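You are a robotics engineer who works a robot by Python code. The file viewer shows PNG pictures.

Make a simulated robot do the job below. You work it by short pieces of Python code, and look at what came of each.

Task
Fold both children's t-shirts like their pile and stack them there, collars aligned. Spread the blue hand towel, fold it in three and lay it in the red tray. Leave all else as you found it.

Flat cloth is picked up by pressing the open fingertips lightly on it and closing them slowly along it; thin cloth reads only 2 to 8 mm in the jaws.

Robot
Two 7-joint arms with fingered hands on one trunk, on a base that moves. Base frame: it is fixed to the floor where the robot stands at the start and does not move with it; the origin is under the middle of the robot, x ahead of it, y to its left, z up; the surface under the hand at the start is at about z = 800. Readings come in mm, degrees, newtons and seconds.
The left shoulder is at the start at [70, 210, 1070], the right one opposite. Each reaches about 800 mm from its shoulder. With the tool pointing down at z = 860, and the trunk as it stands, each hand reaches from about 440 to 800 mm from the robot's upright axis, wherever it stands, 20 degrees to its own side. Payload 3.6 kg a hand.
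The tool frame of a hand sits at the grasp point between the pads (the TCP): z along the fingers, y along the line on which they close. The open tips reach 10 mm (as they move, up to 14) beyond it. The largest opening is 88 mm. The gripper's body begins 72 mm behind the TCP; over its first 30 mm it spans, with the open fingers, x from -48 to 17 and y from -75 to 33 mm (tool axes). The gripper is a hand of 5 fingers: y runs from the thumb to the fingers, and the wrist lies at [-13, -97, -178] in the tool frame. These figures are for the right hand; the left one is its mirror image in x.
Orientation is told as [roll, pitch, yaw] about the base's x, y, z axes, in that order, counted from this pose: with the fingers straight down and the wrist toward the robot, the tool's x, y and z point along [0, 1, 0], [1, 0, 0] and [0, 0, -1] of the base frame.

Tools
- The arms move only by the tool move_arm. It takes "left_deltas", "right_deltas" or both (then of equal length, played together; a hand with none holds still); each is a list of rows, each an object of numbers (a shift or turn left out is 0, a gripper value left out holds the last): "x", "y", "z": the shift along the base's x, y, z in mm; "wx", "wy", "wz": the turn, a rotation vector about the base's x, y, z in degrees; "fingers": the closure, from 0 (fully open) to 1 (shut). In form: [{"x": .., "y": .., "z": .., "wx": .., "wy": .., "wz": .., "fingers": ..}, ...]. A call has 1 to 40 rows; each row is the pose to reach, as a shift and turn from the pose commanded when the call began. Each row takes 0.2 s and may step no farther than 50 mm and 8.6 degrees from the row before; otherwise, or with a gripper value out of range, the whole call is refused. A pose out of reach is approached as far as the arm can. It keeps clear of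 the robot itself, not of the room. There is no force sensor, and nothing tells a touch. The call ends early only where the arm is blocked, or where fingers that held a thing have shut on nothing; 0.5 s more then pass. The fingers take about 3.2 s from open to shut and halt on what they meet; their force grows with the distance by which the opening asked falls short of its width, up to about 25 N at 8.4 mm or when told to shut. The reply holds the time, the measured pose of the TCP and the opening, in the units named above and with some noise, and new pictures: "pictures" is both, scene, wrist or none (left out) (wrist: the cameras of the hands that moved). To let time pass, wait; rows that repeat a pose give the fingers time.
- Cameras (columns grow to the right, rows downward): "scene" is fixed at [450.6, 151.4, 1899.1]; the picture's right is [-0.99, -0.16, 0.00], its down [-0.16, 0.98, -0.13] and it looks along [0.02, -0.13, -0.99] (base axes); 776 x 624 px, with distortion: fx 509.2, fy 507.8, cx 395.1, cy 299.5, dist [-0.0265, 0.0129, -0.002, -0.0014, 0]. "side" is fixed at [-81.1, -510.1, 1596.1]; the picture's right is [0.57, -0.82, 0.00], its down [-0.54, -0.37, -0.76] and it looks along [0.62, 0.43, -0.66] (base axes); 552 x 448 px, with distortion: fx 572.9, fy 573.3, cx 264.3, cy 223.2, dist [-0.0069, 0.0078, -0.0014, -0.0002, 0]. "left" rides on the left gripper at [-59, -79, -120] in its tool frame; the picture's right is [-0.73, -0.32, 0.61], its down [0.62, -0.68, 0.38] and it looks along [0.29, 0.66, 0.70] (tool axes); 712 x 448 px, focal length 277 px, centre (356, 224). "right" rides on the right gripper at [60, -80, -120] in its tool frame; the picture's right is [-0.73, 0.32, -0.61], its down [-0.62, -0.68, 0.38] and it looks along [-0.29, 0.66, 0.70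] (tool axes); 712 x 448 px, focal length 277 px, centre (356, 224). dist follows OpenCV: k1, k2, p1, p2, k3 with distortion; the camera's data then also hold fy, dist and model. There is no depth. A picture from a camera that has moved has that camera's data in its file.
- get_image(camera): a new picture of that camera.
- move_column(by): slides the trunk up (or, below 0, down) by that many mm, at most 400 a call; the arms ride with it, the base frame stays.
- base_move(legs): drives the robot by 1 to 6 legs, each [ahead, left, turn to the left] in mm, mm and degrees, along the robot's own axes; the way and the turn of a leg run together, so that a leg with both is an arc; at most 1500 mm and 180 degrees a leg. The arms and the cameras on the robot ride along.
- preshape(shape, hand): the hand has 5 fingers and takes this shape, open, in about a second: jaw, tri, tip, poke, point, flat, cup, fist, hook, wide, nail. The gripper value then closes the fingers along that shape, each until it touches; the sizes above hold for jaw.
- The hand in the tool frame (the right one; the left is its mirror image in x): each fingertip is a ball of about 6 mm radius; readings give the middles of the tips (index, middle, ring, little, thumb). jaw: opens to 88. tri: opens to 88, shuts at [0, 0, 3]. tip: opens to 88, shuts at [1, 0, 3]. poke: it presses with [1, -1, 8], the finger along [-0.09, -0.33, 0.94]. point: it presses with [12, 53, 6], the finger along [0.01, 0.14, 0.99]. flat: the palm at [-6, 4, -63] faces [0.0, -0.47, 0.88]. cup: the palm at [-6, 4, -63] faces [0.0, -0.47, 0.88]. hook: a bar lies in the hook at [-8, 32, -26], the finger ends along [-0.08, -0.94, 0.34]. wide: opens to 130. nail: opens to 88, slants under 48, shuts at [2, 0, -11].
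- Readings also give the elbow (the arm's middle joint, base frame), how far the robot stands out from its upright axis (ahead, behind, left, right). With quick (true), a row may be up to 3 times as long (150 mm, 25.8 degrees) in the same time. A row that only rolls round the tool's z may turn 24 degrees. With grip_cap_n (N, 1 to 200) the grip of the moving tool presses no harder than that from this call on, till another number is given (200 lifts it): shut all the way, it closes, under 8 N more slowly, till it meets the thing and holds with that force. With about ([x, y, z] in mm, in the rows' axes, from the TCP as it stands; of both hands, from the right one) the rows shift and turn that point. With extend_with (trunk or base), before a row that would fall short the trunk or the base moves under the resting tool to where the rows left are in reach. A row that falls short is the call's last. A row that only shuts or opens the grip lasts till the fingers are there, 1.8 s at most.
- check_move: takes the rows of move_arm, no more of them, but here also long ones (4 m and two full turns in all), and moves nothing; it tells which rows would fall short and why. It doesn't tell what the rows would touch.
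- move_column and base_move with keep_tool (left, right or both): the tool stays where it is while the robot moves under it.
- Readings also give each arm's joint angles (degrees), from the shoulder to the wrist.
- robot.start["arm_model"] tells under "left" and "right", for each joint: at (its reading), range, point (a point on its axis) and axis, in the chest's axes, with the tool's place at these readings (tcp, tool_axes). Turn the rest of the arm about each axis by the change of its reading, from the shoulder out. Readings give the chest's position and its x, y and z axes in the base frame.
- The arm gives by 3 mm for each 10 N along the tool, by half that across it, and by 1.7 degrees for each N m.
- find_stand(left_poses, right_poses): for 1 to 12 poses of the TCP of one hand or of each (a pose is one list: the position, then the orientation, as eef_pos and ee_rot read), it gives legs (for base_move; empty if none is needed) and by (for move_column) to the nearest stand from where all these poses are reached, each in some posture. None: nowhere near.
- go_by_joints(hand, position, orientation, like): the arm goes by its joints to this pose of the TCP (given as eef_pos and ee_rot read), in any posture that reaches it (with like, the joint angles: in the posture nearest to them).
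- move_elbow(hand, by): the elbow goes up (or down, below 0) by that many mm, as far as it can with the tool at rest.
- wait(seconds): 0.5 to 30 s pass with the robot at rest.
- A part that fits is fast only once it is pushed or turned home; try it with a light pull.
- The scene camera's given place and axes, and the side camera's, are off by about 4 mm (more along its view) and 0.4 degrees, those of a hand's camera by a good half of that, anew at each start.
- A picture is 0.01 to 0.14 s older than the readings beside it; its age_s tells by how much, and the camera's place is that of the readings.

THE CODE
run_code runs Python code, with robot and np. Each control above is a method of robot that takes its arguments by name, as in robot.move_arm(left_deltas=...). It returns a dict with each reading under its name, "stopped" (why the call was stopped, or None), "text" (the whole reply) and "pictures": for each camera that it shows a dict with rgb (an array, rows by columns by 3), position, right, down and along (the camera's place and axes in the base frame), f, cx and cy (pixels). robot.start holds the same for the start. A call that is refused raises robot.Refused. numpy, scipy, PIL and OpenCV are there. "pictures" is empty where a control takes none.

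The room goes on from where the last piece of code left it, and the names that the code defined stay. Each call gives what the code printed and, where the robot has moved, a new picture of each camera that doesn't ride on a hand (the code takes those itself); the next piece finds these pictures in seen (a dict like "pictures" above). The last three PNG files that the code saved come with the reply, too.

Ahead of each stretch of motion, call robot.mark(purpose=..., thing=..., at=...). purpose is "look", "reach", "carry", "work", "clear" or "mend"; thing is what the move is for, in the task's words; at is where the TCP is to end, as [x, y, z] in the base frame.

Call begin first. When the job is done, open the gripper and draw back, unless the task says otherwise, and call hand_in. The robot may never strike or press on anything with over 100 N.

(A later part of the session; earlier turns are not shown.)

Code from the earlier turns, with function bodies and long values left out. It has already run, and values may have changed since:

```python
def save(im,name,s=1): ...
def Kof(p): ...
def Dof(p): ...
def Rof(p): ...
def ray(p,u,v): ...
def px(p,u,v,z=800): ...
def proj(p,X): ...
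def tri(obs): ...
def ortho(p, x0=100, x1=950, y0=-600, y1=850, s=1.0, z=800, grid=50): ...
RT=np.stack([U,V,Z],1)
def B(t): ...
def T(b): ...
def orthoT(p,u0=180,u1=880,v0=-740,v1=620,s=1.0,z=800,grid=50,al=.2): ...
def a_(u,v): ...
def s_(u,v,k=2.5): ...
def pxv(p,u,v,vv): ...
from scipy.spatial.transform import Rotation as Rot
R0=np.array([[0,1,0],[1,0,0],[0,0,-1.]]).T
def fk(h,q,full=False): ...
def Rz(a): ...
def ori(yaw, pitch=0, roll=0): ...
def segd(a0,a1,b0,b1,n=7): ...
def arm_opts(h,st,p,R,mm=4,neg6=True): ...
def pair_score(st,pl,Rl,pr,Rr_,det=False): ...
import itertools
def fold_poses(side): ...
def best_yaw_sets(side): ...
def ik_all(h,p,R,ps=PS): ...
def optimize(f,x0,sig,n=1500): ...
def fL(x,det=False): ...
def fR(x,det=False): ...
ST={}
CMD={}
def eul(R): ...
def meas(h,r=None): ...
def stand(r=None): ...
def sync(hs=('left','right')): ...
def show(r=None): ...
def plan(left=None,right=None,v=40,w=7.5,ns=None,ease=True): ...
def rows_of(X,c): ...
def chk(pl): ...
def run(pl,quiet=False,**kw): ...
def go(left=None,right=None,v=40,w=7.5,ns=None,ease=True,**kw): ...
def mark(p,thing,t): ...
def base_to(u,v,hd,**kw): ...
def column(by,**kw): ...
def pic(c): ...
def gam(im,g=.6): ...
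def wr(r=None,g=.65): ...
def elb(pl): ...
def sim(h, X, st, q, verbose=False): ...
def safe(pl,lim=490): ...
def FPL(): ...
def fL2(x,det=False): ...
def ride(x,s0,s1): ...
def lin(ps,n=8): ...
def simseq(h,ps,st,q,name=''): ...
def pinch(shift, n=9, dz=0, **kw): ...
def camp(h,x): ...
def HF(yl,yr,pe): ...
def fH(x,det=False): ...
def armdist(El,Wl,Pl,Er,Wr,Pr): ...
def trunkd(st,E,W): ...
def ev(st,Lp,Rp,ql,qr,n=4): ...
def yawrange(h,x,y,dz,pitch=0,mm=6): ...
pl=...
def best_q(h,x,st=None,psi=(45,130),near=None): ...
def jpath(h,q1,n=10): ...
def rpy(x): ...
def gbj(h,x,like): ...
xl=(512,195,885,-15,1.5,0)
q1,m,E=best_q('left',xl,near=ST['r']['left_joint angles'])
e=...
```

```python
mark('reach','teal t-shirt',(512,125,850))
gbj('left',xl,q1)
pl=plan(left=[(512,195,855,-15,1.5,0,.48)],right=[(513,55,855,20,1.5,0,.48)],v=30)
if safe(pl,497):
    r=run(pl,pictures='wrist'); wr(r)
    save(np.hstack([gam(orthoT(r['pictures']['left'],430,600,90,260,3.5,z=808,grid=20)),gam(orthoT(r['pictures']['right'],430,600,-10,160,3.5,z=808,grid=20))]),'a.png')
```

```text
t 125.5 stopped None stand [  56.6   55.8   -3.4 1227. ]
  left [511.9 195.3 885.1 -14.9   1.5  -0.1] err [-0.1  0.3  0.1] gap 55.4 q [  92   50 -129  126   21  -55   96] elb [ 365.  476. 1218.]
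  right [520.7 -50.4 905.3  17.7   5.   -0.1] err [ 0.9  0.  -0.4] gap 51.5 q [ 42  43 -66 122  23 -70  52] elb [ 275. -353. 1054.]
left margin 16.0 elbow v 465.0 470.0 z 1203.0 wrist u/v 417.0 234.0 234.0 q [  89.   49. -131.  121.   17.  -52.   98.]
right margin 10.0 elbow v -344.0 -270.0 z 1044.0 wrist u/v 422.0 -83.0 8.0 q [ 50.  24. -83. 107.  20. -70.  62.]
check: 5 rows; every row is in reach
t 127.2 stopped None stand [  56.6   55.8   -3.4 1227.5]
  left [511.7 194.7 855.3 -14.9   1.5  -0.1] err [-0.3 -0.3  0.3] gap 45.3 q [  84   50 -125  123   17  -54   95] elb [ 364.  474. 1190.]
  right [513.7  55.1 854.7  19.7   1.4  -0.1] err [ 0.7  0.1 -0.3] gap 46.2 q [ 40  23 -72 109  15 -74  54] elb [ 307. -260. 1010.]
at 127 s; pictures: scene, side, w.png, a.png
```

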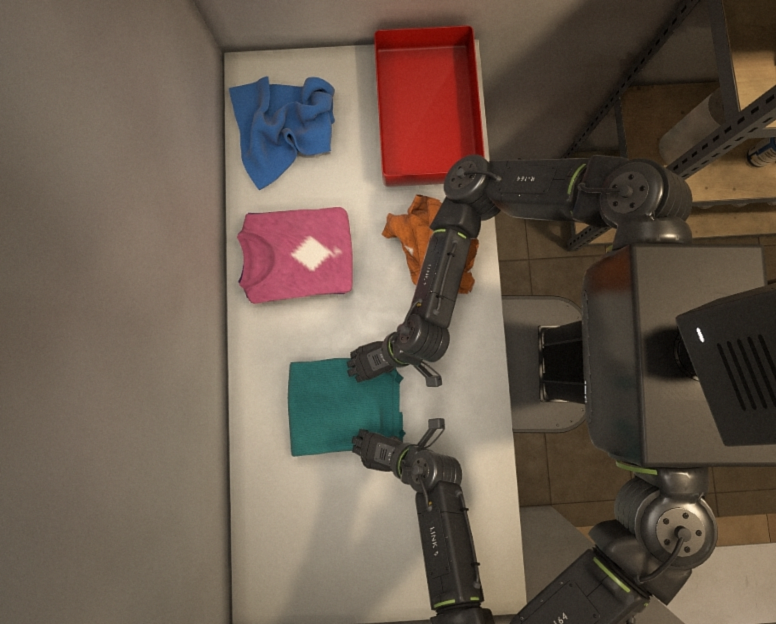

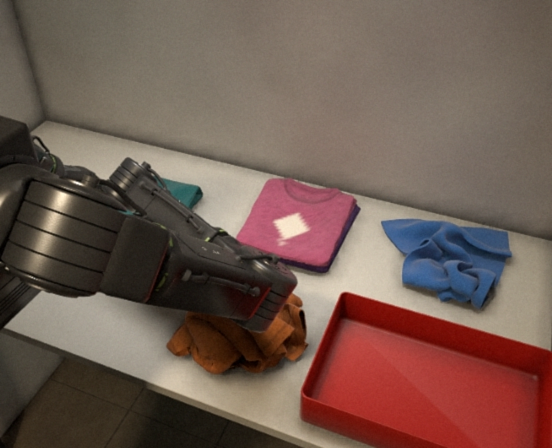

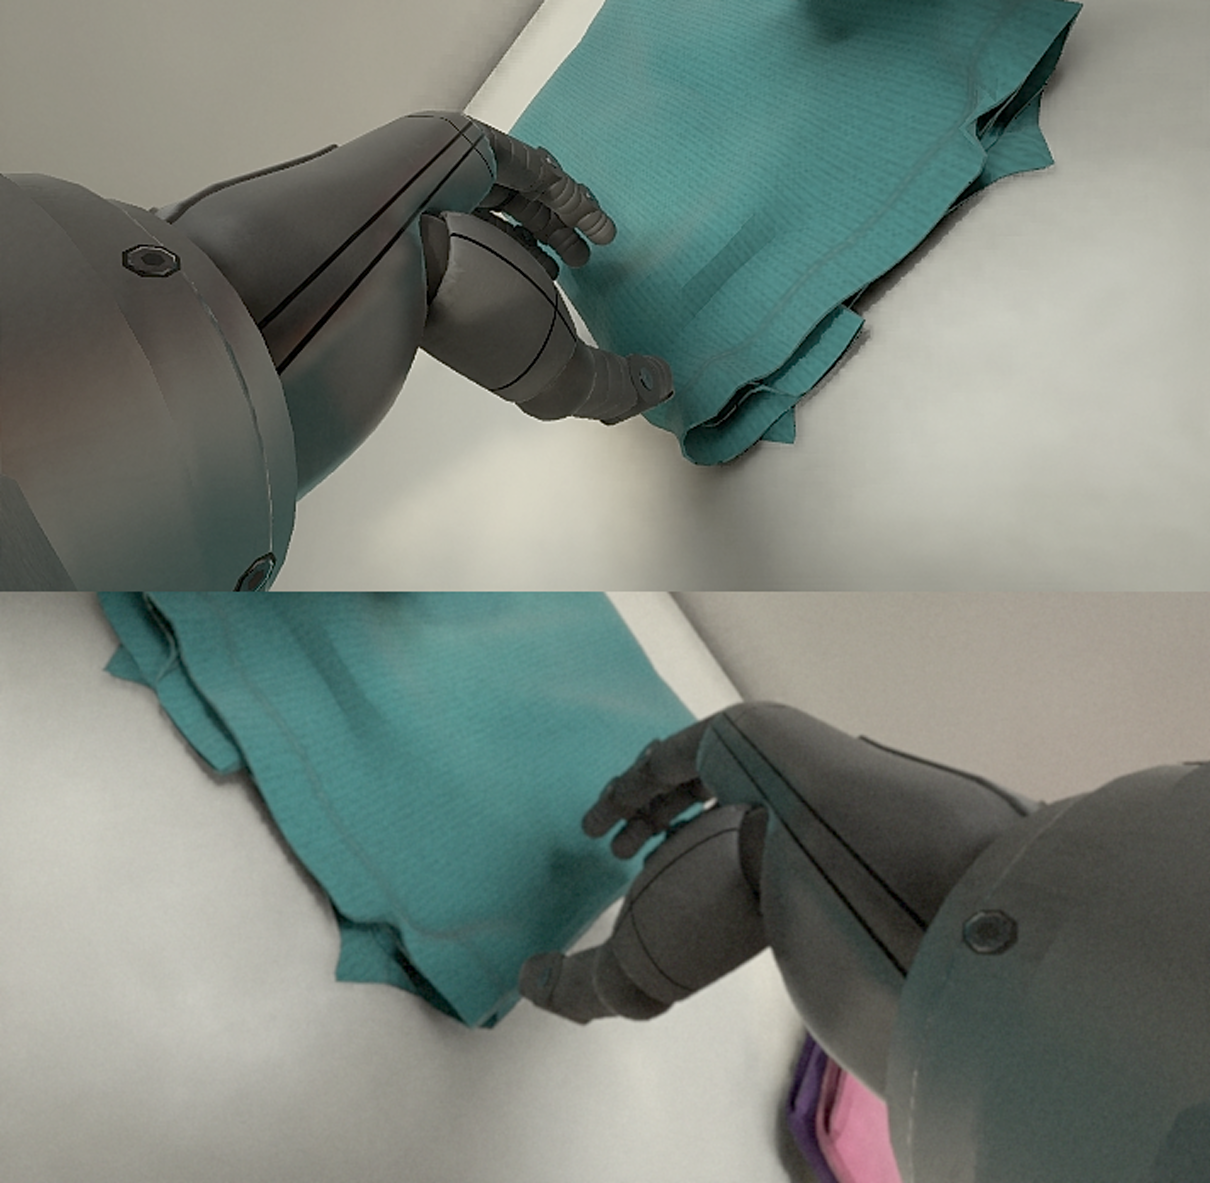

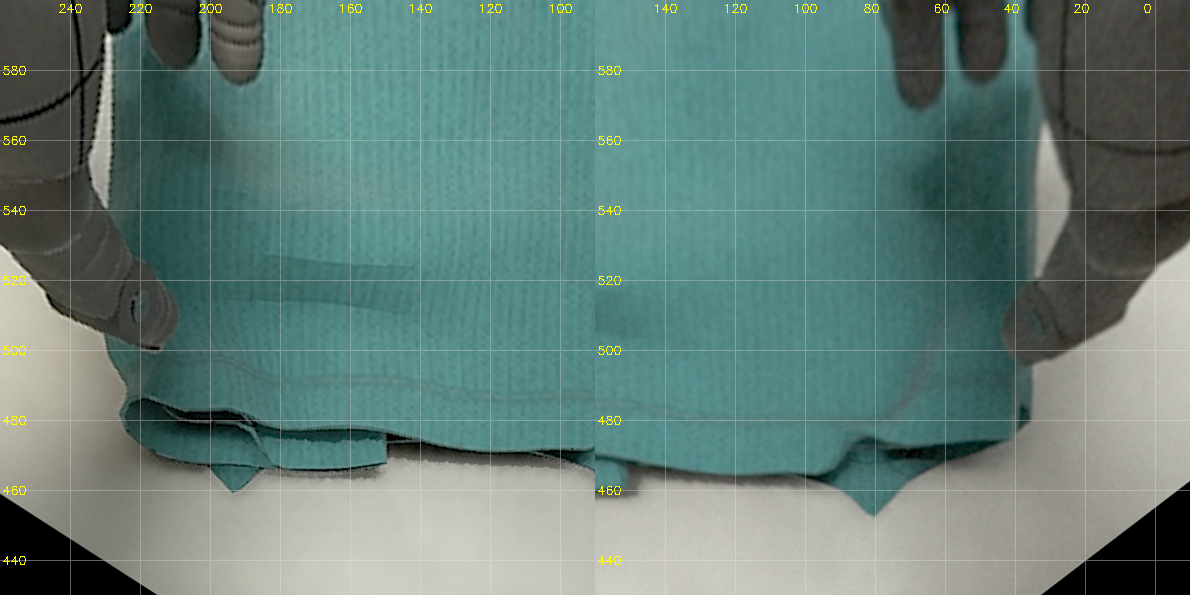

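```python
sync()
pl=plan(left=[(511,196,830,-15,1.5,0,.48),(511,196,813,-15,1.5,0,.48)],right=[(509,62,830,20,1.5,0,.48),(509,62,813,20,1.5,0,.48)],v=[20,8])
if safe(pl,497):
    mark('reach','teal t-shirt',(510,128,813))
    r=run(pl); print(r['left_fingertips'],r['right_fingertips'])
    mark('carry','teal t-shirt',(526,128,813))
    r=pinch(dict(left=16,right=16),n=10,grip_cap_n=15); wr(r)
```

```text
left margin 24.0 elbow v 467.0 474.0 z 1156.0 wrist u/v 417.0 234.0 235.0 q [  75.   50. -121.  115.   12.  -51.   94.]
right margin 9.0 elbow v -255.0 -250.0 z 999.0 wrist u/v 420.0 12.0 15.0 q [ 38.  21. -75. 101.  12. -68.  55.]
check: 5 rows; every row is in reach
t 128.6 stopped None stand [  56.6   55.9   -3.4 1227.7]
  left [511.5 196.  816.1 -15.4   1.7   0.2] err [0.5 0.  3.1] gap 45.3 q [  78   48 -125  117   11  -52   98] elb [ 367.  465. 1164.]
  right [509.   62.2 815.9  20.2   1.7  -0.1] err [0.  0.2 2.9] gap 46.0 q [ 38  22 -75 103  11 -68  55] elb [ 299. -253. 1000.]
[[-5.8, 28.9, 2.8], [9.1, 29.1, 3.6], [23.3, 28.9, 0.1], [35.4, 27.6, -7.8], [-0.3, -28.7, 1.9]] [[3.8, 29.0, 3.1], [-8.6, 28.2, 2.6], [-22.9, 28.8, -0.2], [-35.8, 30.1, -10.6], [0.2, -28.9, 2.0]]
t 131.9 stopped None stand [  56.6   55.8   -3.4 1227.5]
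  left [526.2 191.9 816.2 -15.4   1.7   0.2] err [-0.2  0.   3.2] gap 10.1 q [  79   46 -125  114   13  -50   98] elb [ 375.  457. 1168.]
  right [523.4  67.7 816.1  20.3   1.6  -0.1] err [-0.6  0.2  3.1] gap 10.6 q [ 39  20 -74 100  13 -67  54] elb [ 306. -244. 1002.]
left [[-5.1, 11.0, 3.0], [9.4, 10.3, 3.4], [22.7, 7.5, 2.1], [36.0, 7.6, -11.5], [-2.0, -7.0, 1.3]]
right [[5.5, 11.2, 2.8], [-9.4, 10.3, 1.9], [-24.1, 8.2, 1.6], [-35.6, 8.0, -9.9], [1.9, -7.1, 1.2]]
at 132 s; pictures: scene, side, w.png
```

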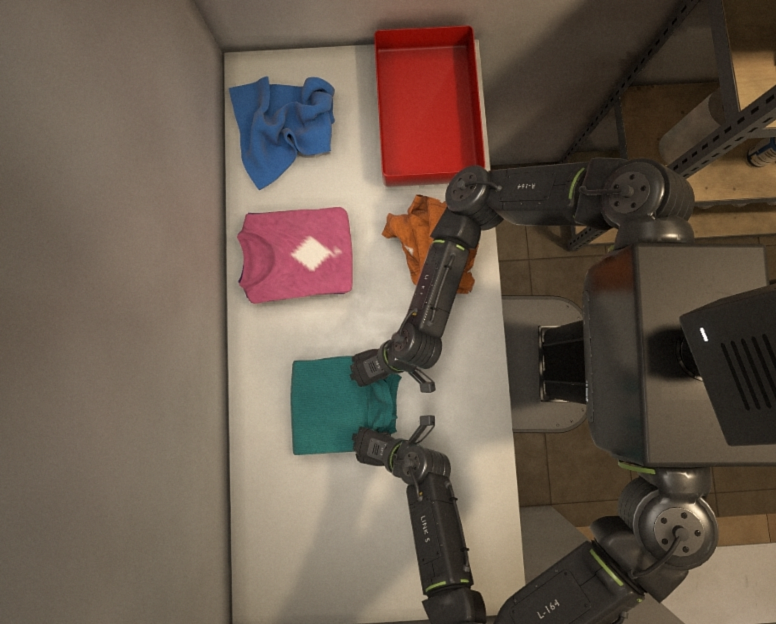

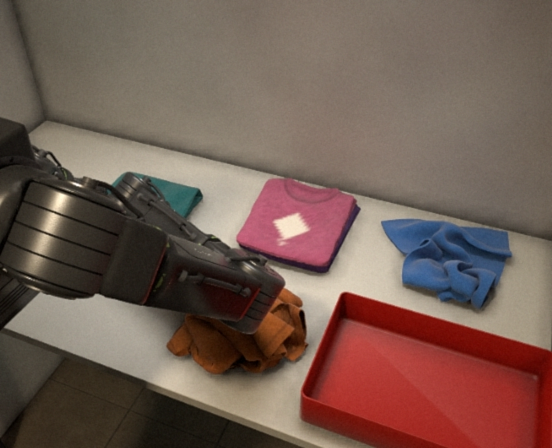

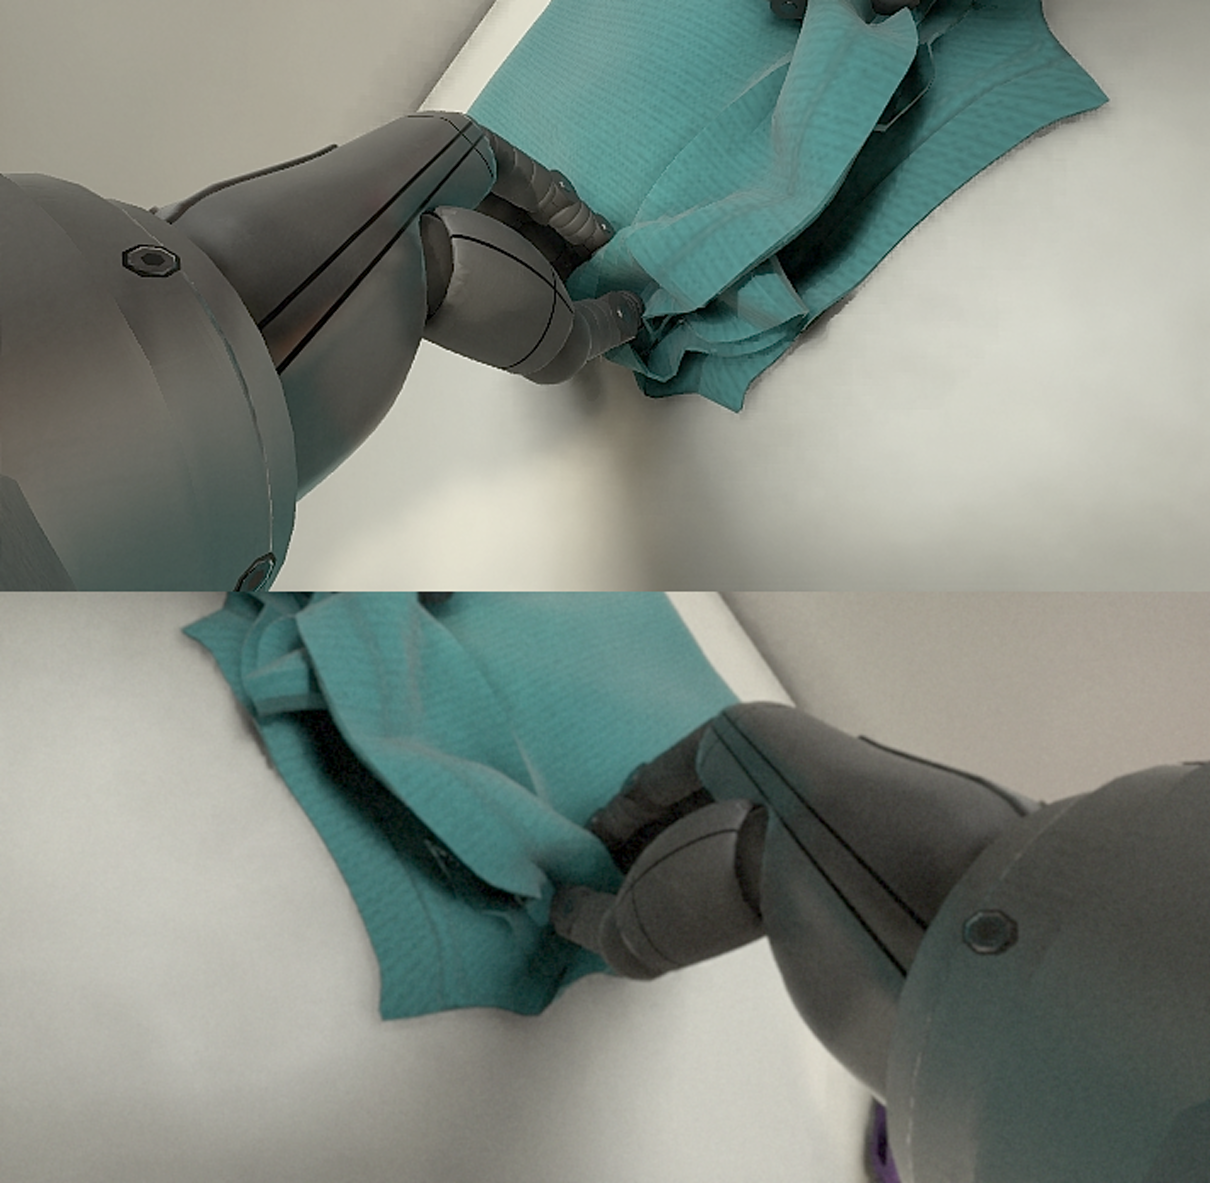

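```python
r=go(left=[(530,195,845,-15,1.5,0,1)],right=[(528,63,845,20,1.5,0,1)],v=12,pictures='wrist'); wr(r)
```

```text
t 133.8 stopped None stand [  56.6   55.8   -3.4 1227.4]
  left [529.9 195.7 844.7 -15.3   1.5   0.2] err [-0.1  0.7 -0.3] gap 7.0 q [  84   48 -125  118   18  -51   94] elb [ 370.  467. 1186.]
  right [528.1  63.3 845.3  20.2   1.4  -0.1] err [0.1 0.3 0.3] gap 7.7 q [ 41  21 -72 104  16 -71  52] elb [ 313. -249. 1010.]
at 134 s; pictures: scene, side, w.png
```

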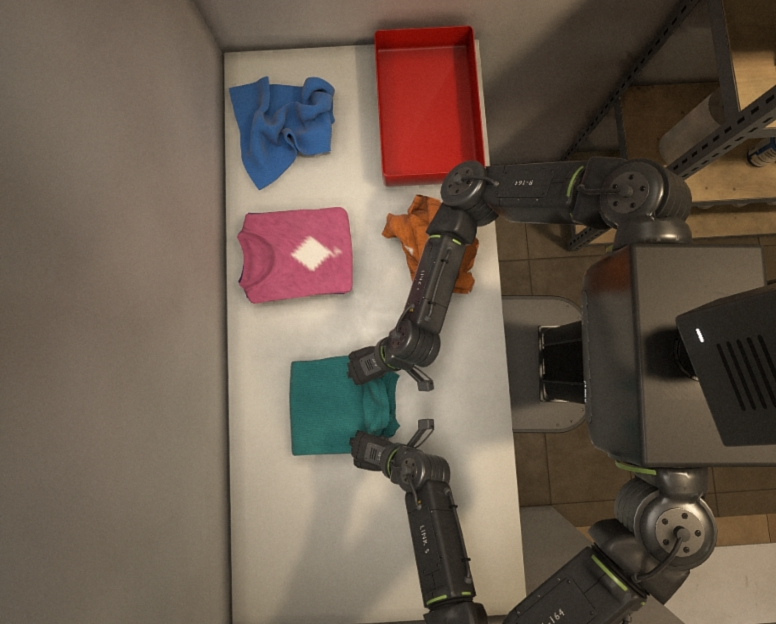

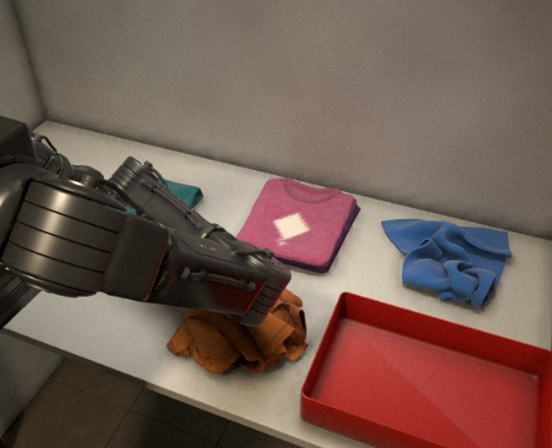

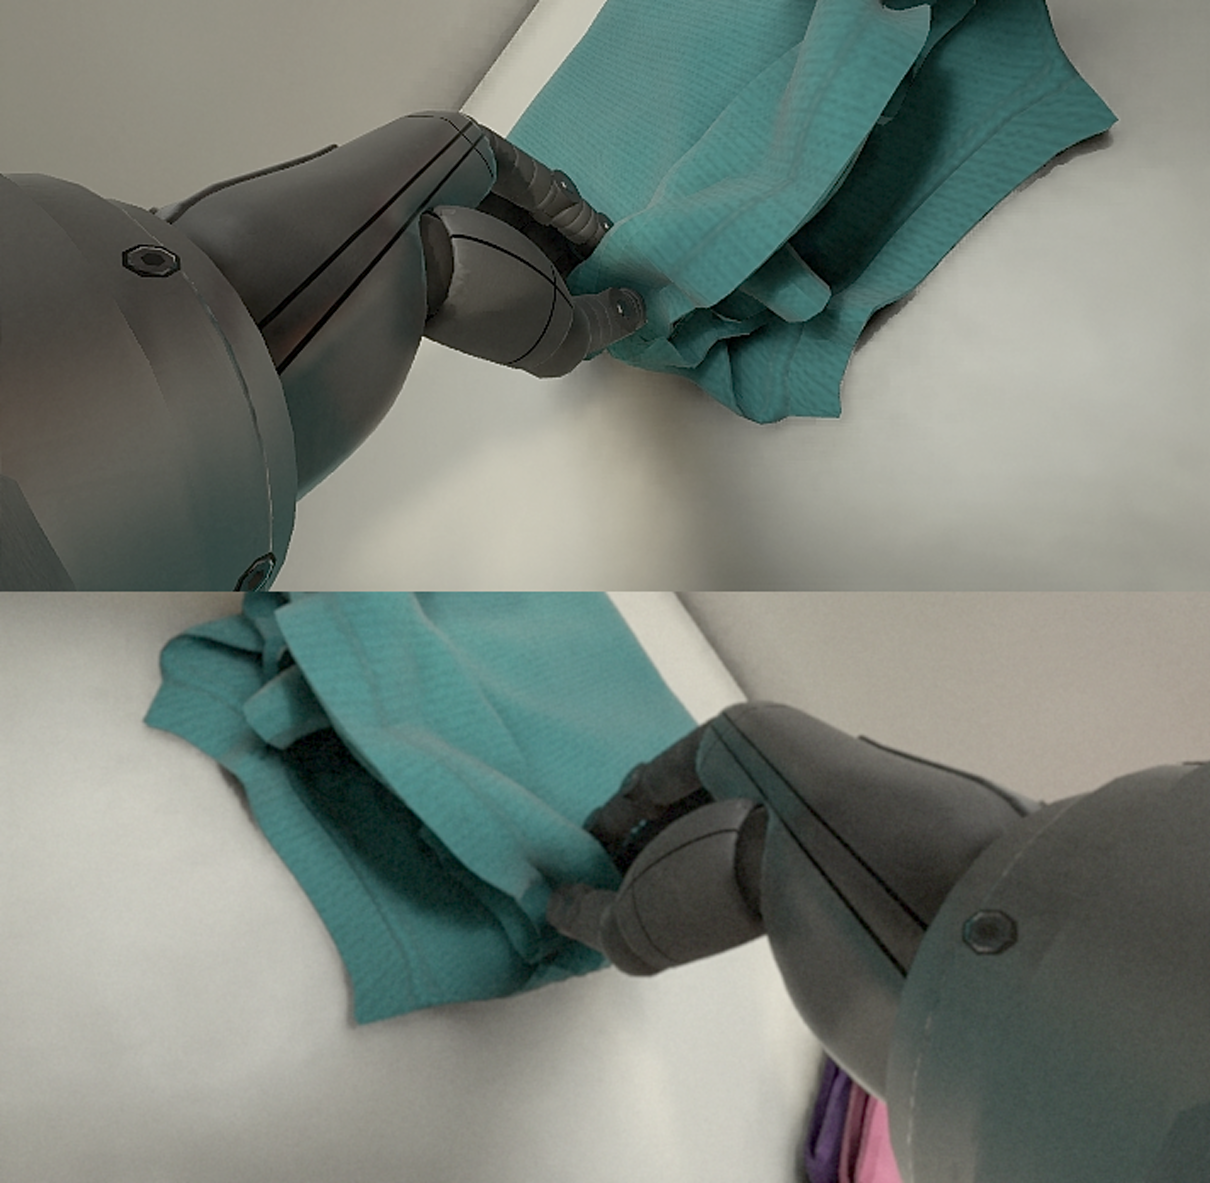

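```python
l1,r1=r['pictures']['left'],r['pictures']['right']
def w_(u,v):
    if v>=592: v-=591.6
    return ((u+.5)/1.7-.5,(v+.5)/1.7-.5+100)
for n,a,b in (('neckL',(839,416),(145,720)),('neckR',(1117,122),(357,1022)),('shL',(755,418),(165,645))):
    X,e=tri([(l1,*w_(*a)),(r1,*w_(*b))]); print(n,T(X).round(),e)
save(gam(l1['rgb'][:400,300:712]),'a.png',3); save(gam(r1['rgb'][:400,0:420]),'b.png',3)
```

```text
neckL [468. 178. 806.] [2.7, 2.7]
neckR [465.  76. 813.] [2.9, 2.9]
shL [482. 194. 814.] [3.1, 3.1]
at 134 s; pictures: a.png, b.png
```

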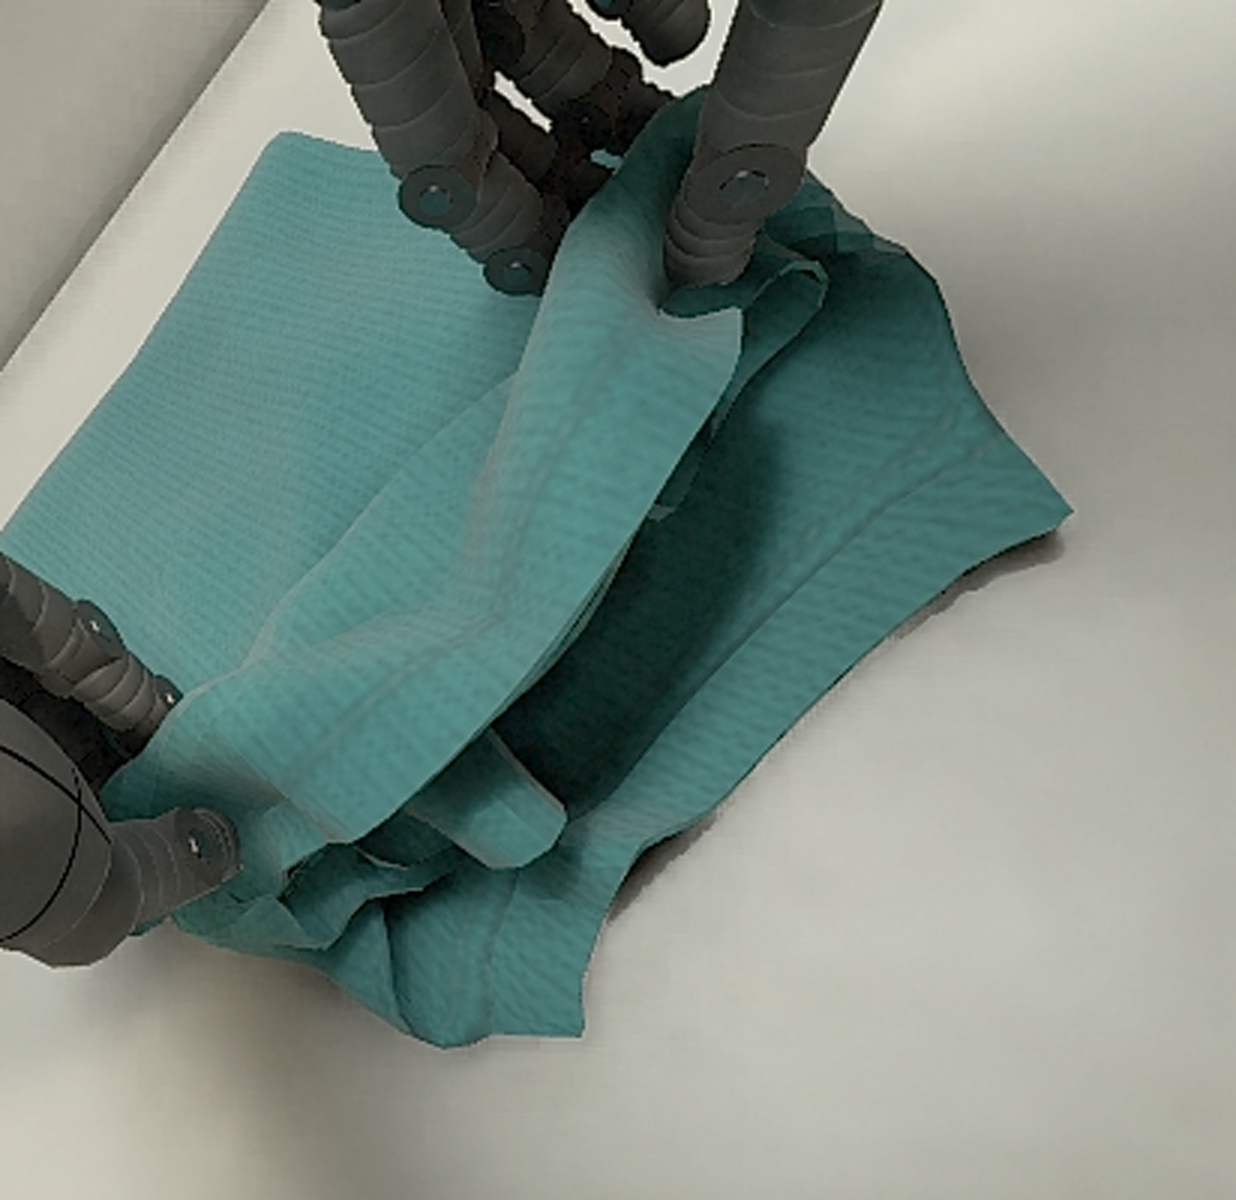

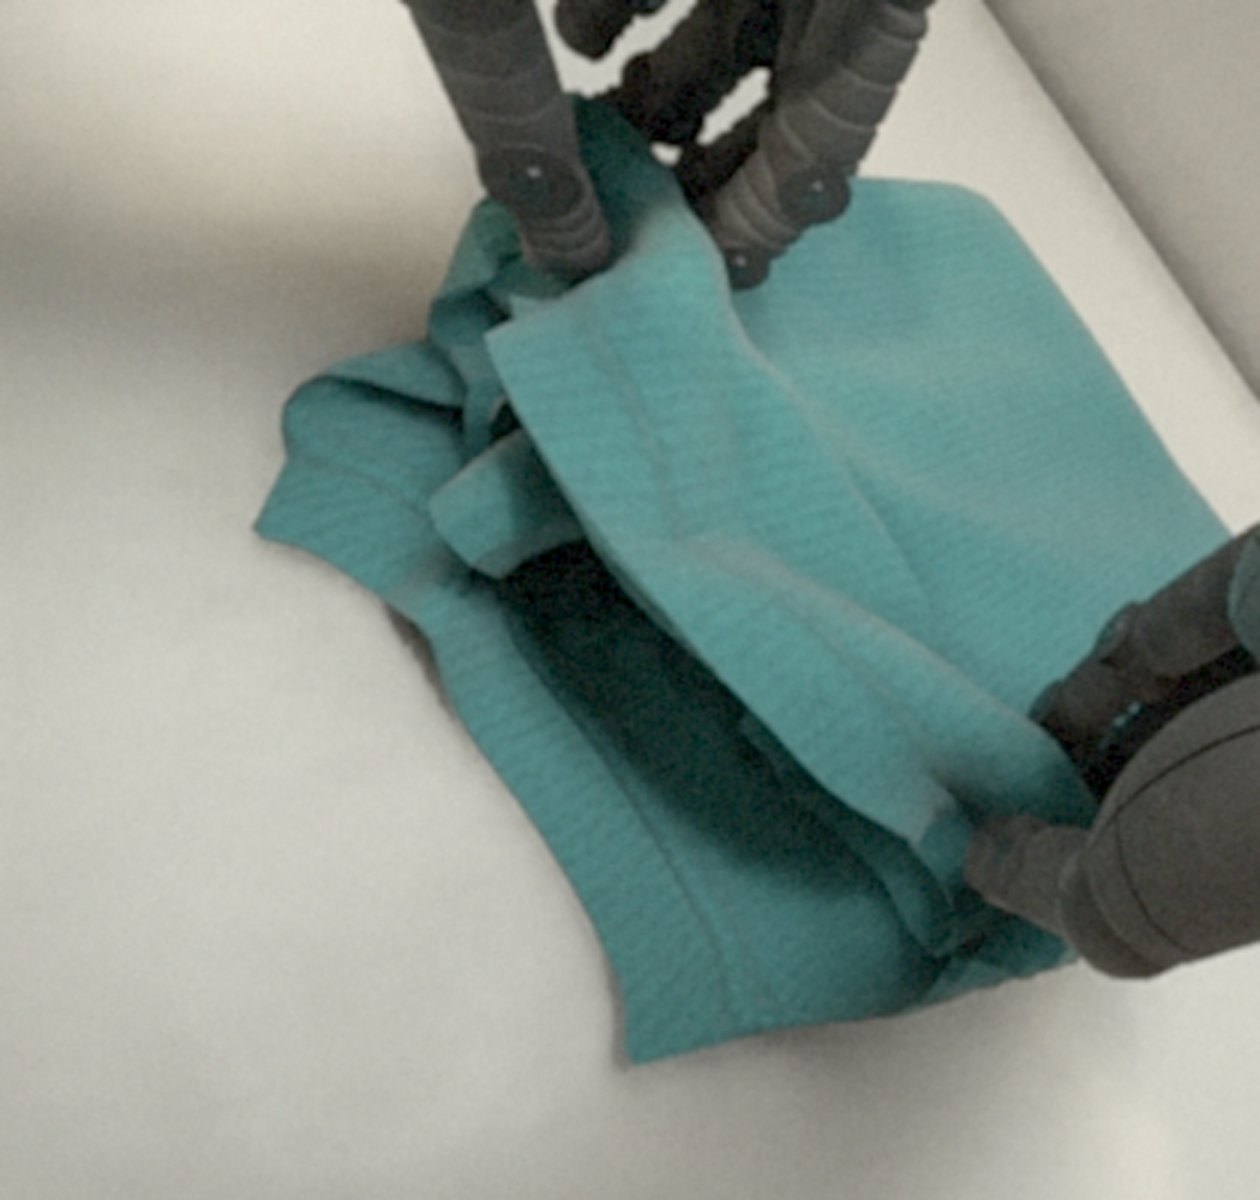

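```python
mark('mend','teal t-shirt',(510,128,815))
pl=plan(left=[(526,193,824,-15,1.5,0,1),(526,193,815,-15,1.5,0,1),(509,197,815,-15,1.5,0,.48)],right=[(523,66,824,20,1.5,0,1),(523,66,815,20,1.5,0,1),(507,61,815,20,1.5,0,.48)],v=[15,8,10])
r=run(pl,pictures='wrist'); wr(r)
def TG(yl,yr,p,zc=790): 
    return ([(150,200,zc+5,yl,p,0),(203,196,zc,yl,p,0),(205,196,808,yl,p,0),(240,196,900,yl,p-25,0)],[(150,56,zc+5,yr,p,0),(203,60,zc,yr,p,0),(205,60,808,yr,p,0),(240,60,900,yr,p-25,0)])
res=[]
for st in itertools.product((-420,-370,-320,-270),(56,120),(-3,),(950,1020,1100,1227)):
    for p in (55,70):
        l_,r_=TG(-15,15,p)
        try:
            a=best_q('left',l_[1],st,psi=(45,175)); b=best_q('right',r_[1],st,psi=(45,175))
            res.append((round(min(a[1],b[1])),st,p,a[0].round(),a[2].round(),b[0].round(),b[2].round()))
        except Exception as ex: pass
res.sort(key=lambda r:-r[0])
for r_ in res[:14]: print(r_)
```

```text
t 137.3 stopped None stand [  56.6   55.8   -3.4 1226.4]
  left [510.3 197.1 816.2 -15.3   1.7   0.3] err [1.3 0.1 1.2] gap 48.6 q [  78   48 -126  117   10  -52   98] elb [ 367.  466. 1166.]
  right [506.9  61.  815.8  20.3   1.6  -0.1] err [-0.1 -0.   0.8] gap 50.6 q [ 38  22 -75 104  11 -69  55] elb [ 297. -254.  998.]
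(19, (-370, 120, -3, 1100), 70, array([ 19.,  32., -56.,  91., -96., -45., 129.]), array([-181.,  462.,  846.]), array([ 44.,  29., -91.,  85., -77., -62., 130.]), array([-123., -224.,  897.]))
(19, (-320, 56, -3, 1100), 70, array([ 21.,  49., -69., 101., -90., -58., 133.]), array([-141.,  470.,  895.]), array([ 34.,  22., -84.,  90., -81., -62., 118.]), array([-101., -255.,  858.]))
(19, (-320, 120, -3, 1020), 70, array([  2.,  29., -36., 115., -85., -31., 103.]), array([-200.,  460.,  745.]), array([ 42.,  38., -85., 110., -69., -62., 111.]), array([ -96., -267.,  830.]))
(18, (-420, 56, -3, 950), 70, array([ 32.,  47., -51., 107., -63., -37., 111.]), array([-195.,  466.,  770.]), array([ 67.,  23., -95.,  95., -49., -63., 114.]), array([-100., -264.,  832.]))
(18, (-420, 120, -3, 1020), 70, array([ 27.,  33., -52.,  96., -79., -38., 115.]), array([-194.,  465.,  788.]), array([  62.,   29., -100.,   89.,  -61.,  -63.,  128.]), array([-124., -231.,  885.]))
(18, (-370, 56, -3, 950), 70, array([ 14.,  43., -34., 118., -62., -31.,  98.]), array([-201.,  457.,  728.]), array([ 56.,  27., -86., 106., -53., -63., 102.]), array([ -81., -280.,  790.]))
(18, (-370, 56, -3, 1020), 55, array([ 17.,  47., -41., 116., -41., -34.,  85.]), array([-194.,  468.,  811.]), array([ 59.,  26., -93., 104., -38., -63., 101.]), array([ -73., -278.,  872.]))
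(18, (-370, 56, -3, 1020), 70, array([ 20.,  47., -51., 108., -80., -42., 121.]), array([-188.,  467.,  813.]), array([ 50.,  24., -89.,  96., -64., -63., 112.]), array([ -95., -266.,  833.]))
(18, (-320, 120, -3, 950), 70, array([  6.,  30., -33., 126., -59., -33.,  78.]), array([-181.,  465.,  681.]), array([ 48.,  41., -82., 121., -57., -62., 101.]), array([ -83., -279.,  784.]))
(18, (-320, 120, -3, 1020), 55, array([  5.,  30., -34., 124., -40., -36.,  63.]), array([-188.,  465.,  750.]), array([ 53.,  40., -91., 118., -43., -63., 100.]), array([ -72., -279.,  868.]))
(18, (-270, 56, -3, 1227), 55, array([ 24.,  45., -87.,  91., -82., -63., 135.]), array([ -83.,  454., 1011.]), array([ 29.,  20., -92.,  80., -75., -63., 122.]), array([ -73., -239.,  966.]))
(18, (-270, 120, -3, 1227), 55, array([  8.,  33., -63.,  89., -92., -50., 126.]), array([-132.,  469.,  960.]), array([ 31.,  29., -94.,  85., -77., -63., 127.]), array([ -79., -224.,  984.]))
(17, (-370, 56, -3, 1100), 70, array([ 40.,  46., -87.,  92., -81., -63., 138.]), array([-131.,  457.,  922.]), array([ 44.,  19., -92.,  80., -75., -64., 125.]), array([-109., -239.,  886.]))
(17, (-370, 120, -3, 950), 70, array([ 17.,  32., -38., 116., -59., -33.,  85.]), array([-185.,  467.,  697.]), array([ 63.,  38., -94., 111., -53., -64., 112.]), array([ -92., -269.,  828.]))
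at 138 s; pictures: scene, side, w.png
```

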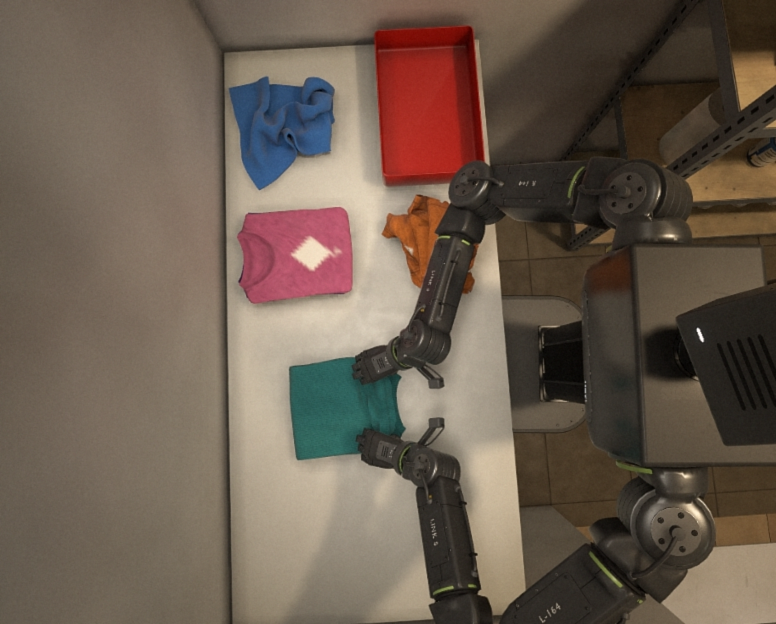

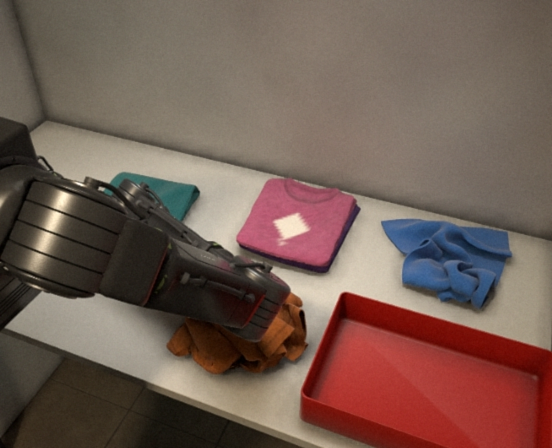

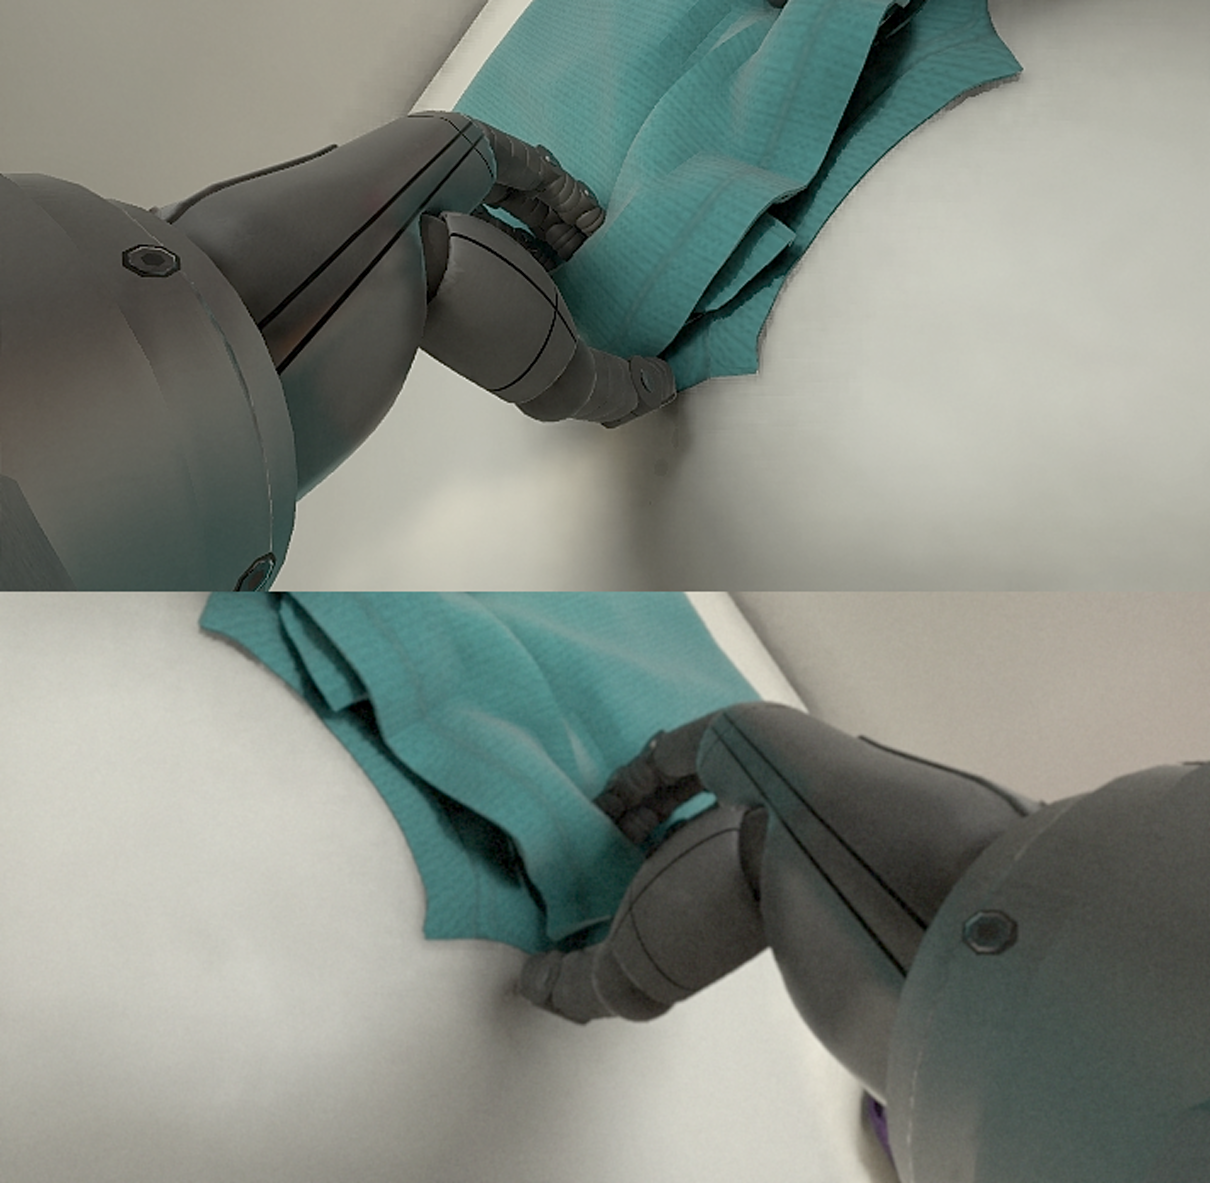

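```python
mark('mend','teal t-shirt',(222,128,814))
go(left=[(509,197,814,-15,1,0,.48)],right=[(507,61,814,20,1,0,.48)],ease=False,quiet=True)
s=stand(); keep={h:CMD[h].copy() for h in CMD}
r=base_to(s[0]-285,s[1],s[2])
wr(); save(orthoT(pic('scene'),100,550,-100,350,2.2,z=812),'a.png')
```

```text
t 142.3 stopped None stand [-234.2   62.3   -3.3 1225.9]
  left [218.9 195.7 816.  -15.6   1.6   0.1] err [0. 0. 0.] gap 27.7 q [  78   48 -124  117   11  -52   97] elb [  74.  467. 1163.]
  right [216.1  60.  816.1  20.3   1.5   0.1] err [0. 0. 0.] gap 33.2 q [ 38  22 -75 104  12 -69  55] elb [   7. -255.  998.]
at 143 s; pictures: scene, side, w.png, a.png
```

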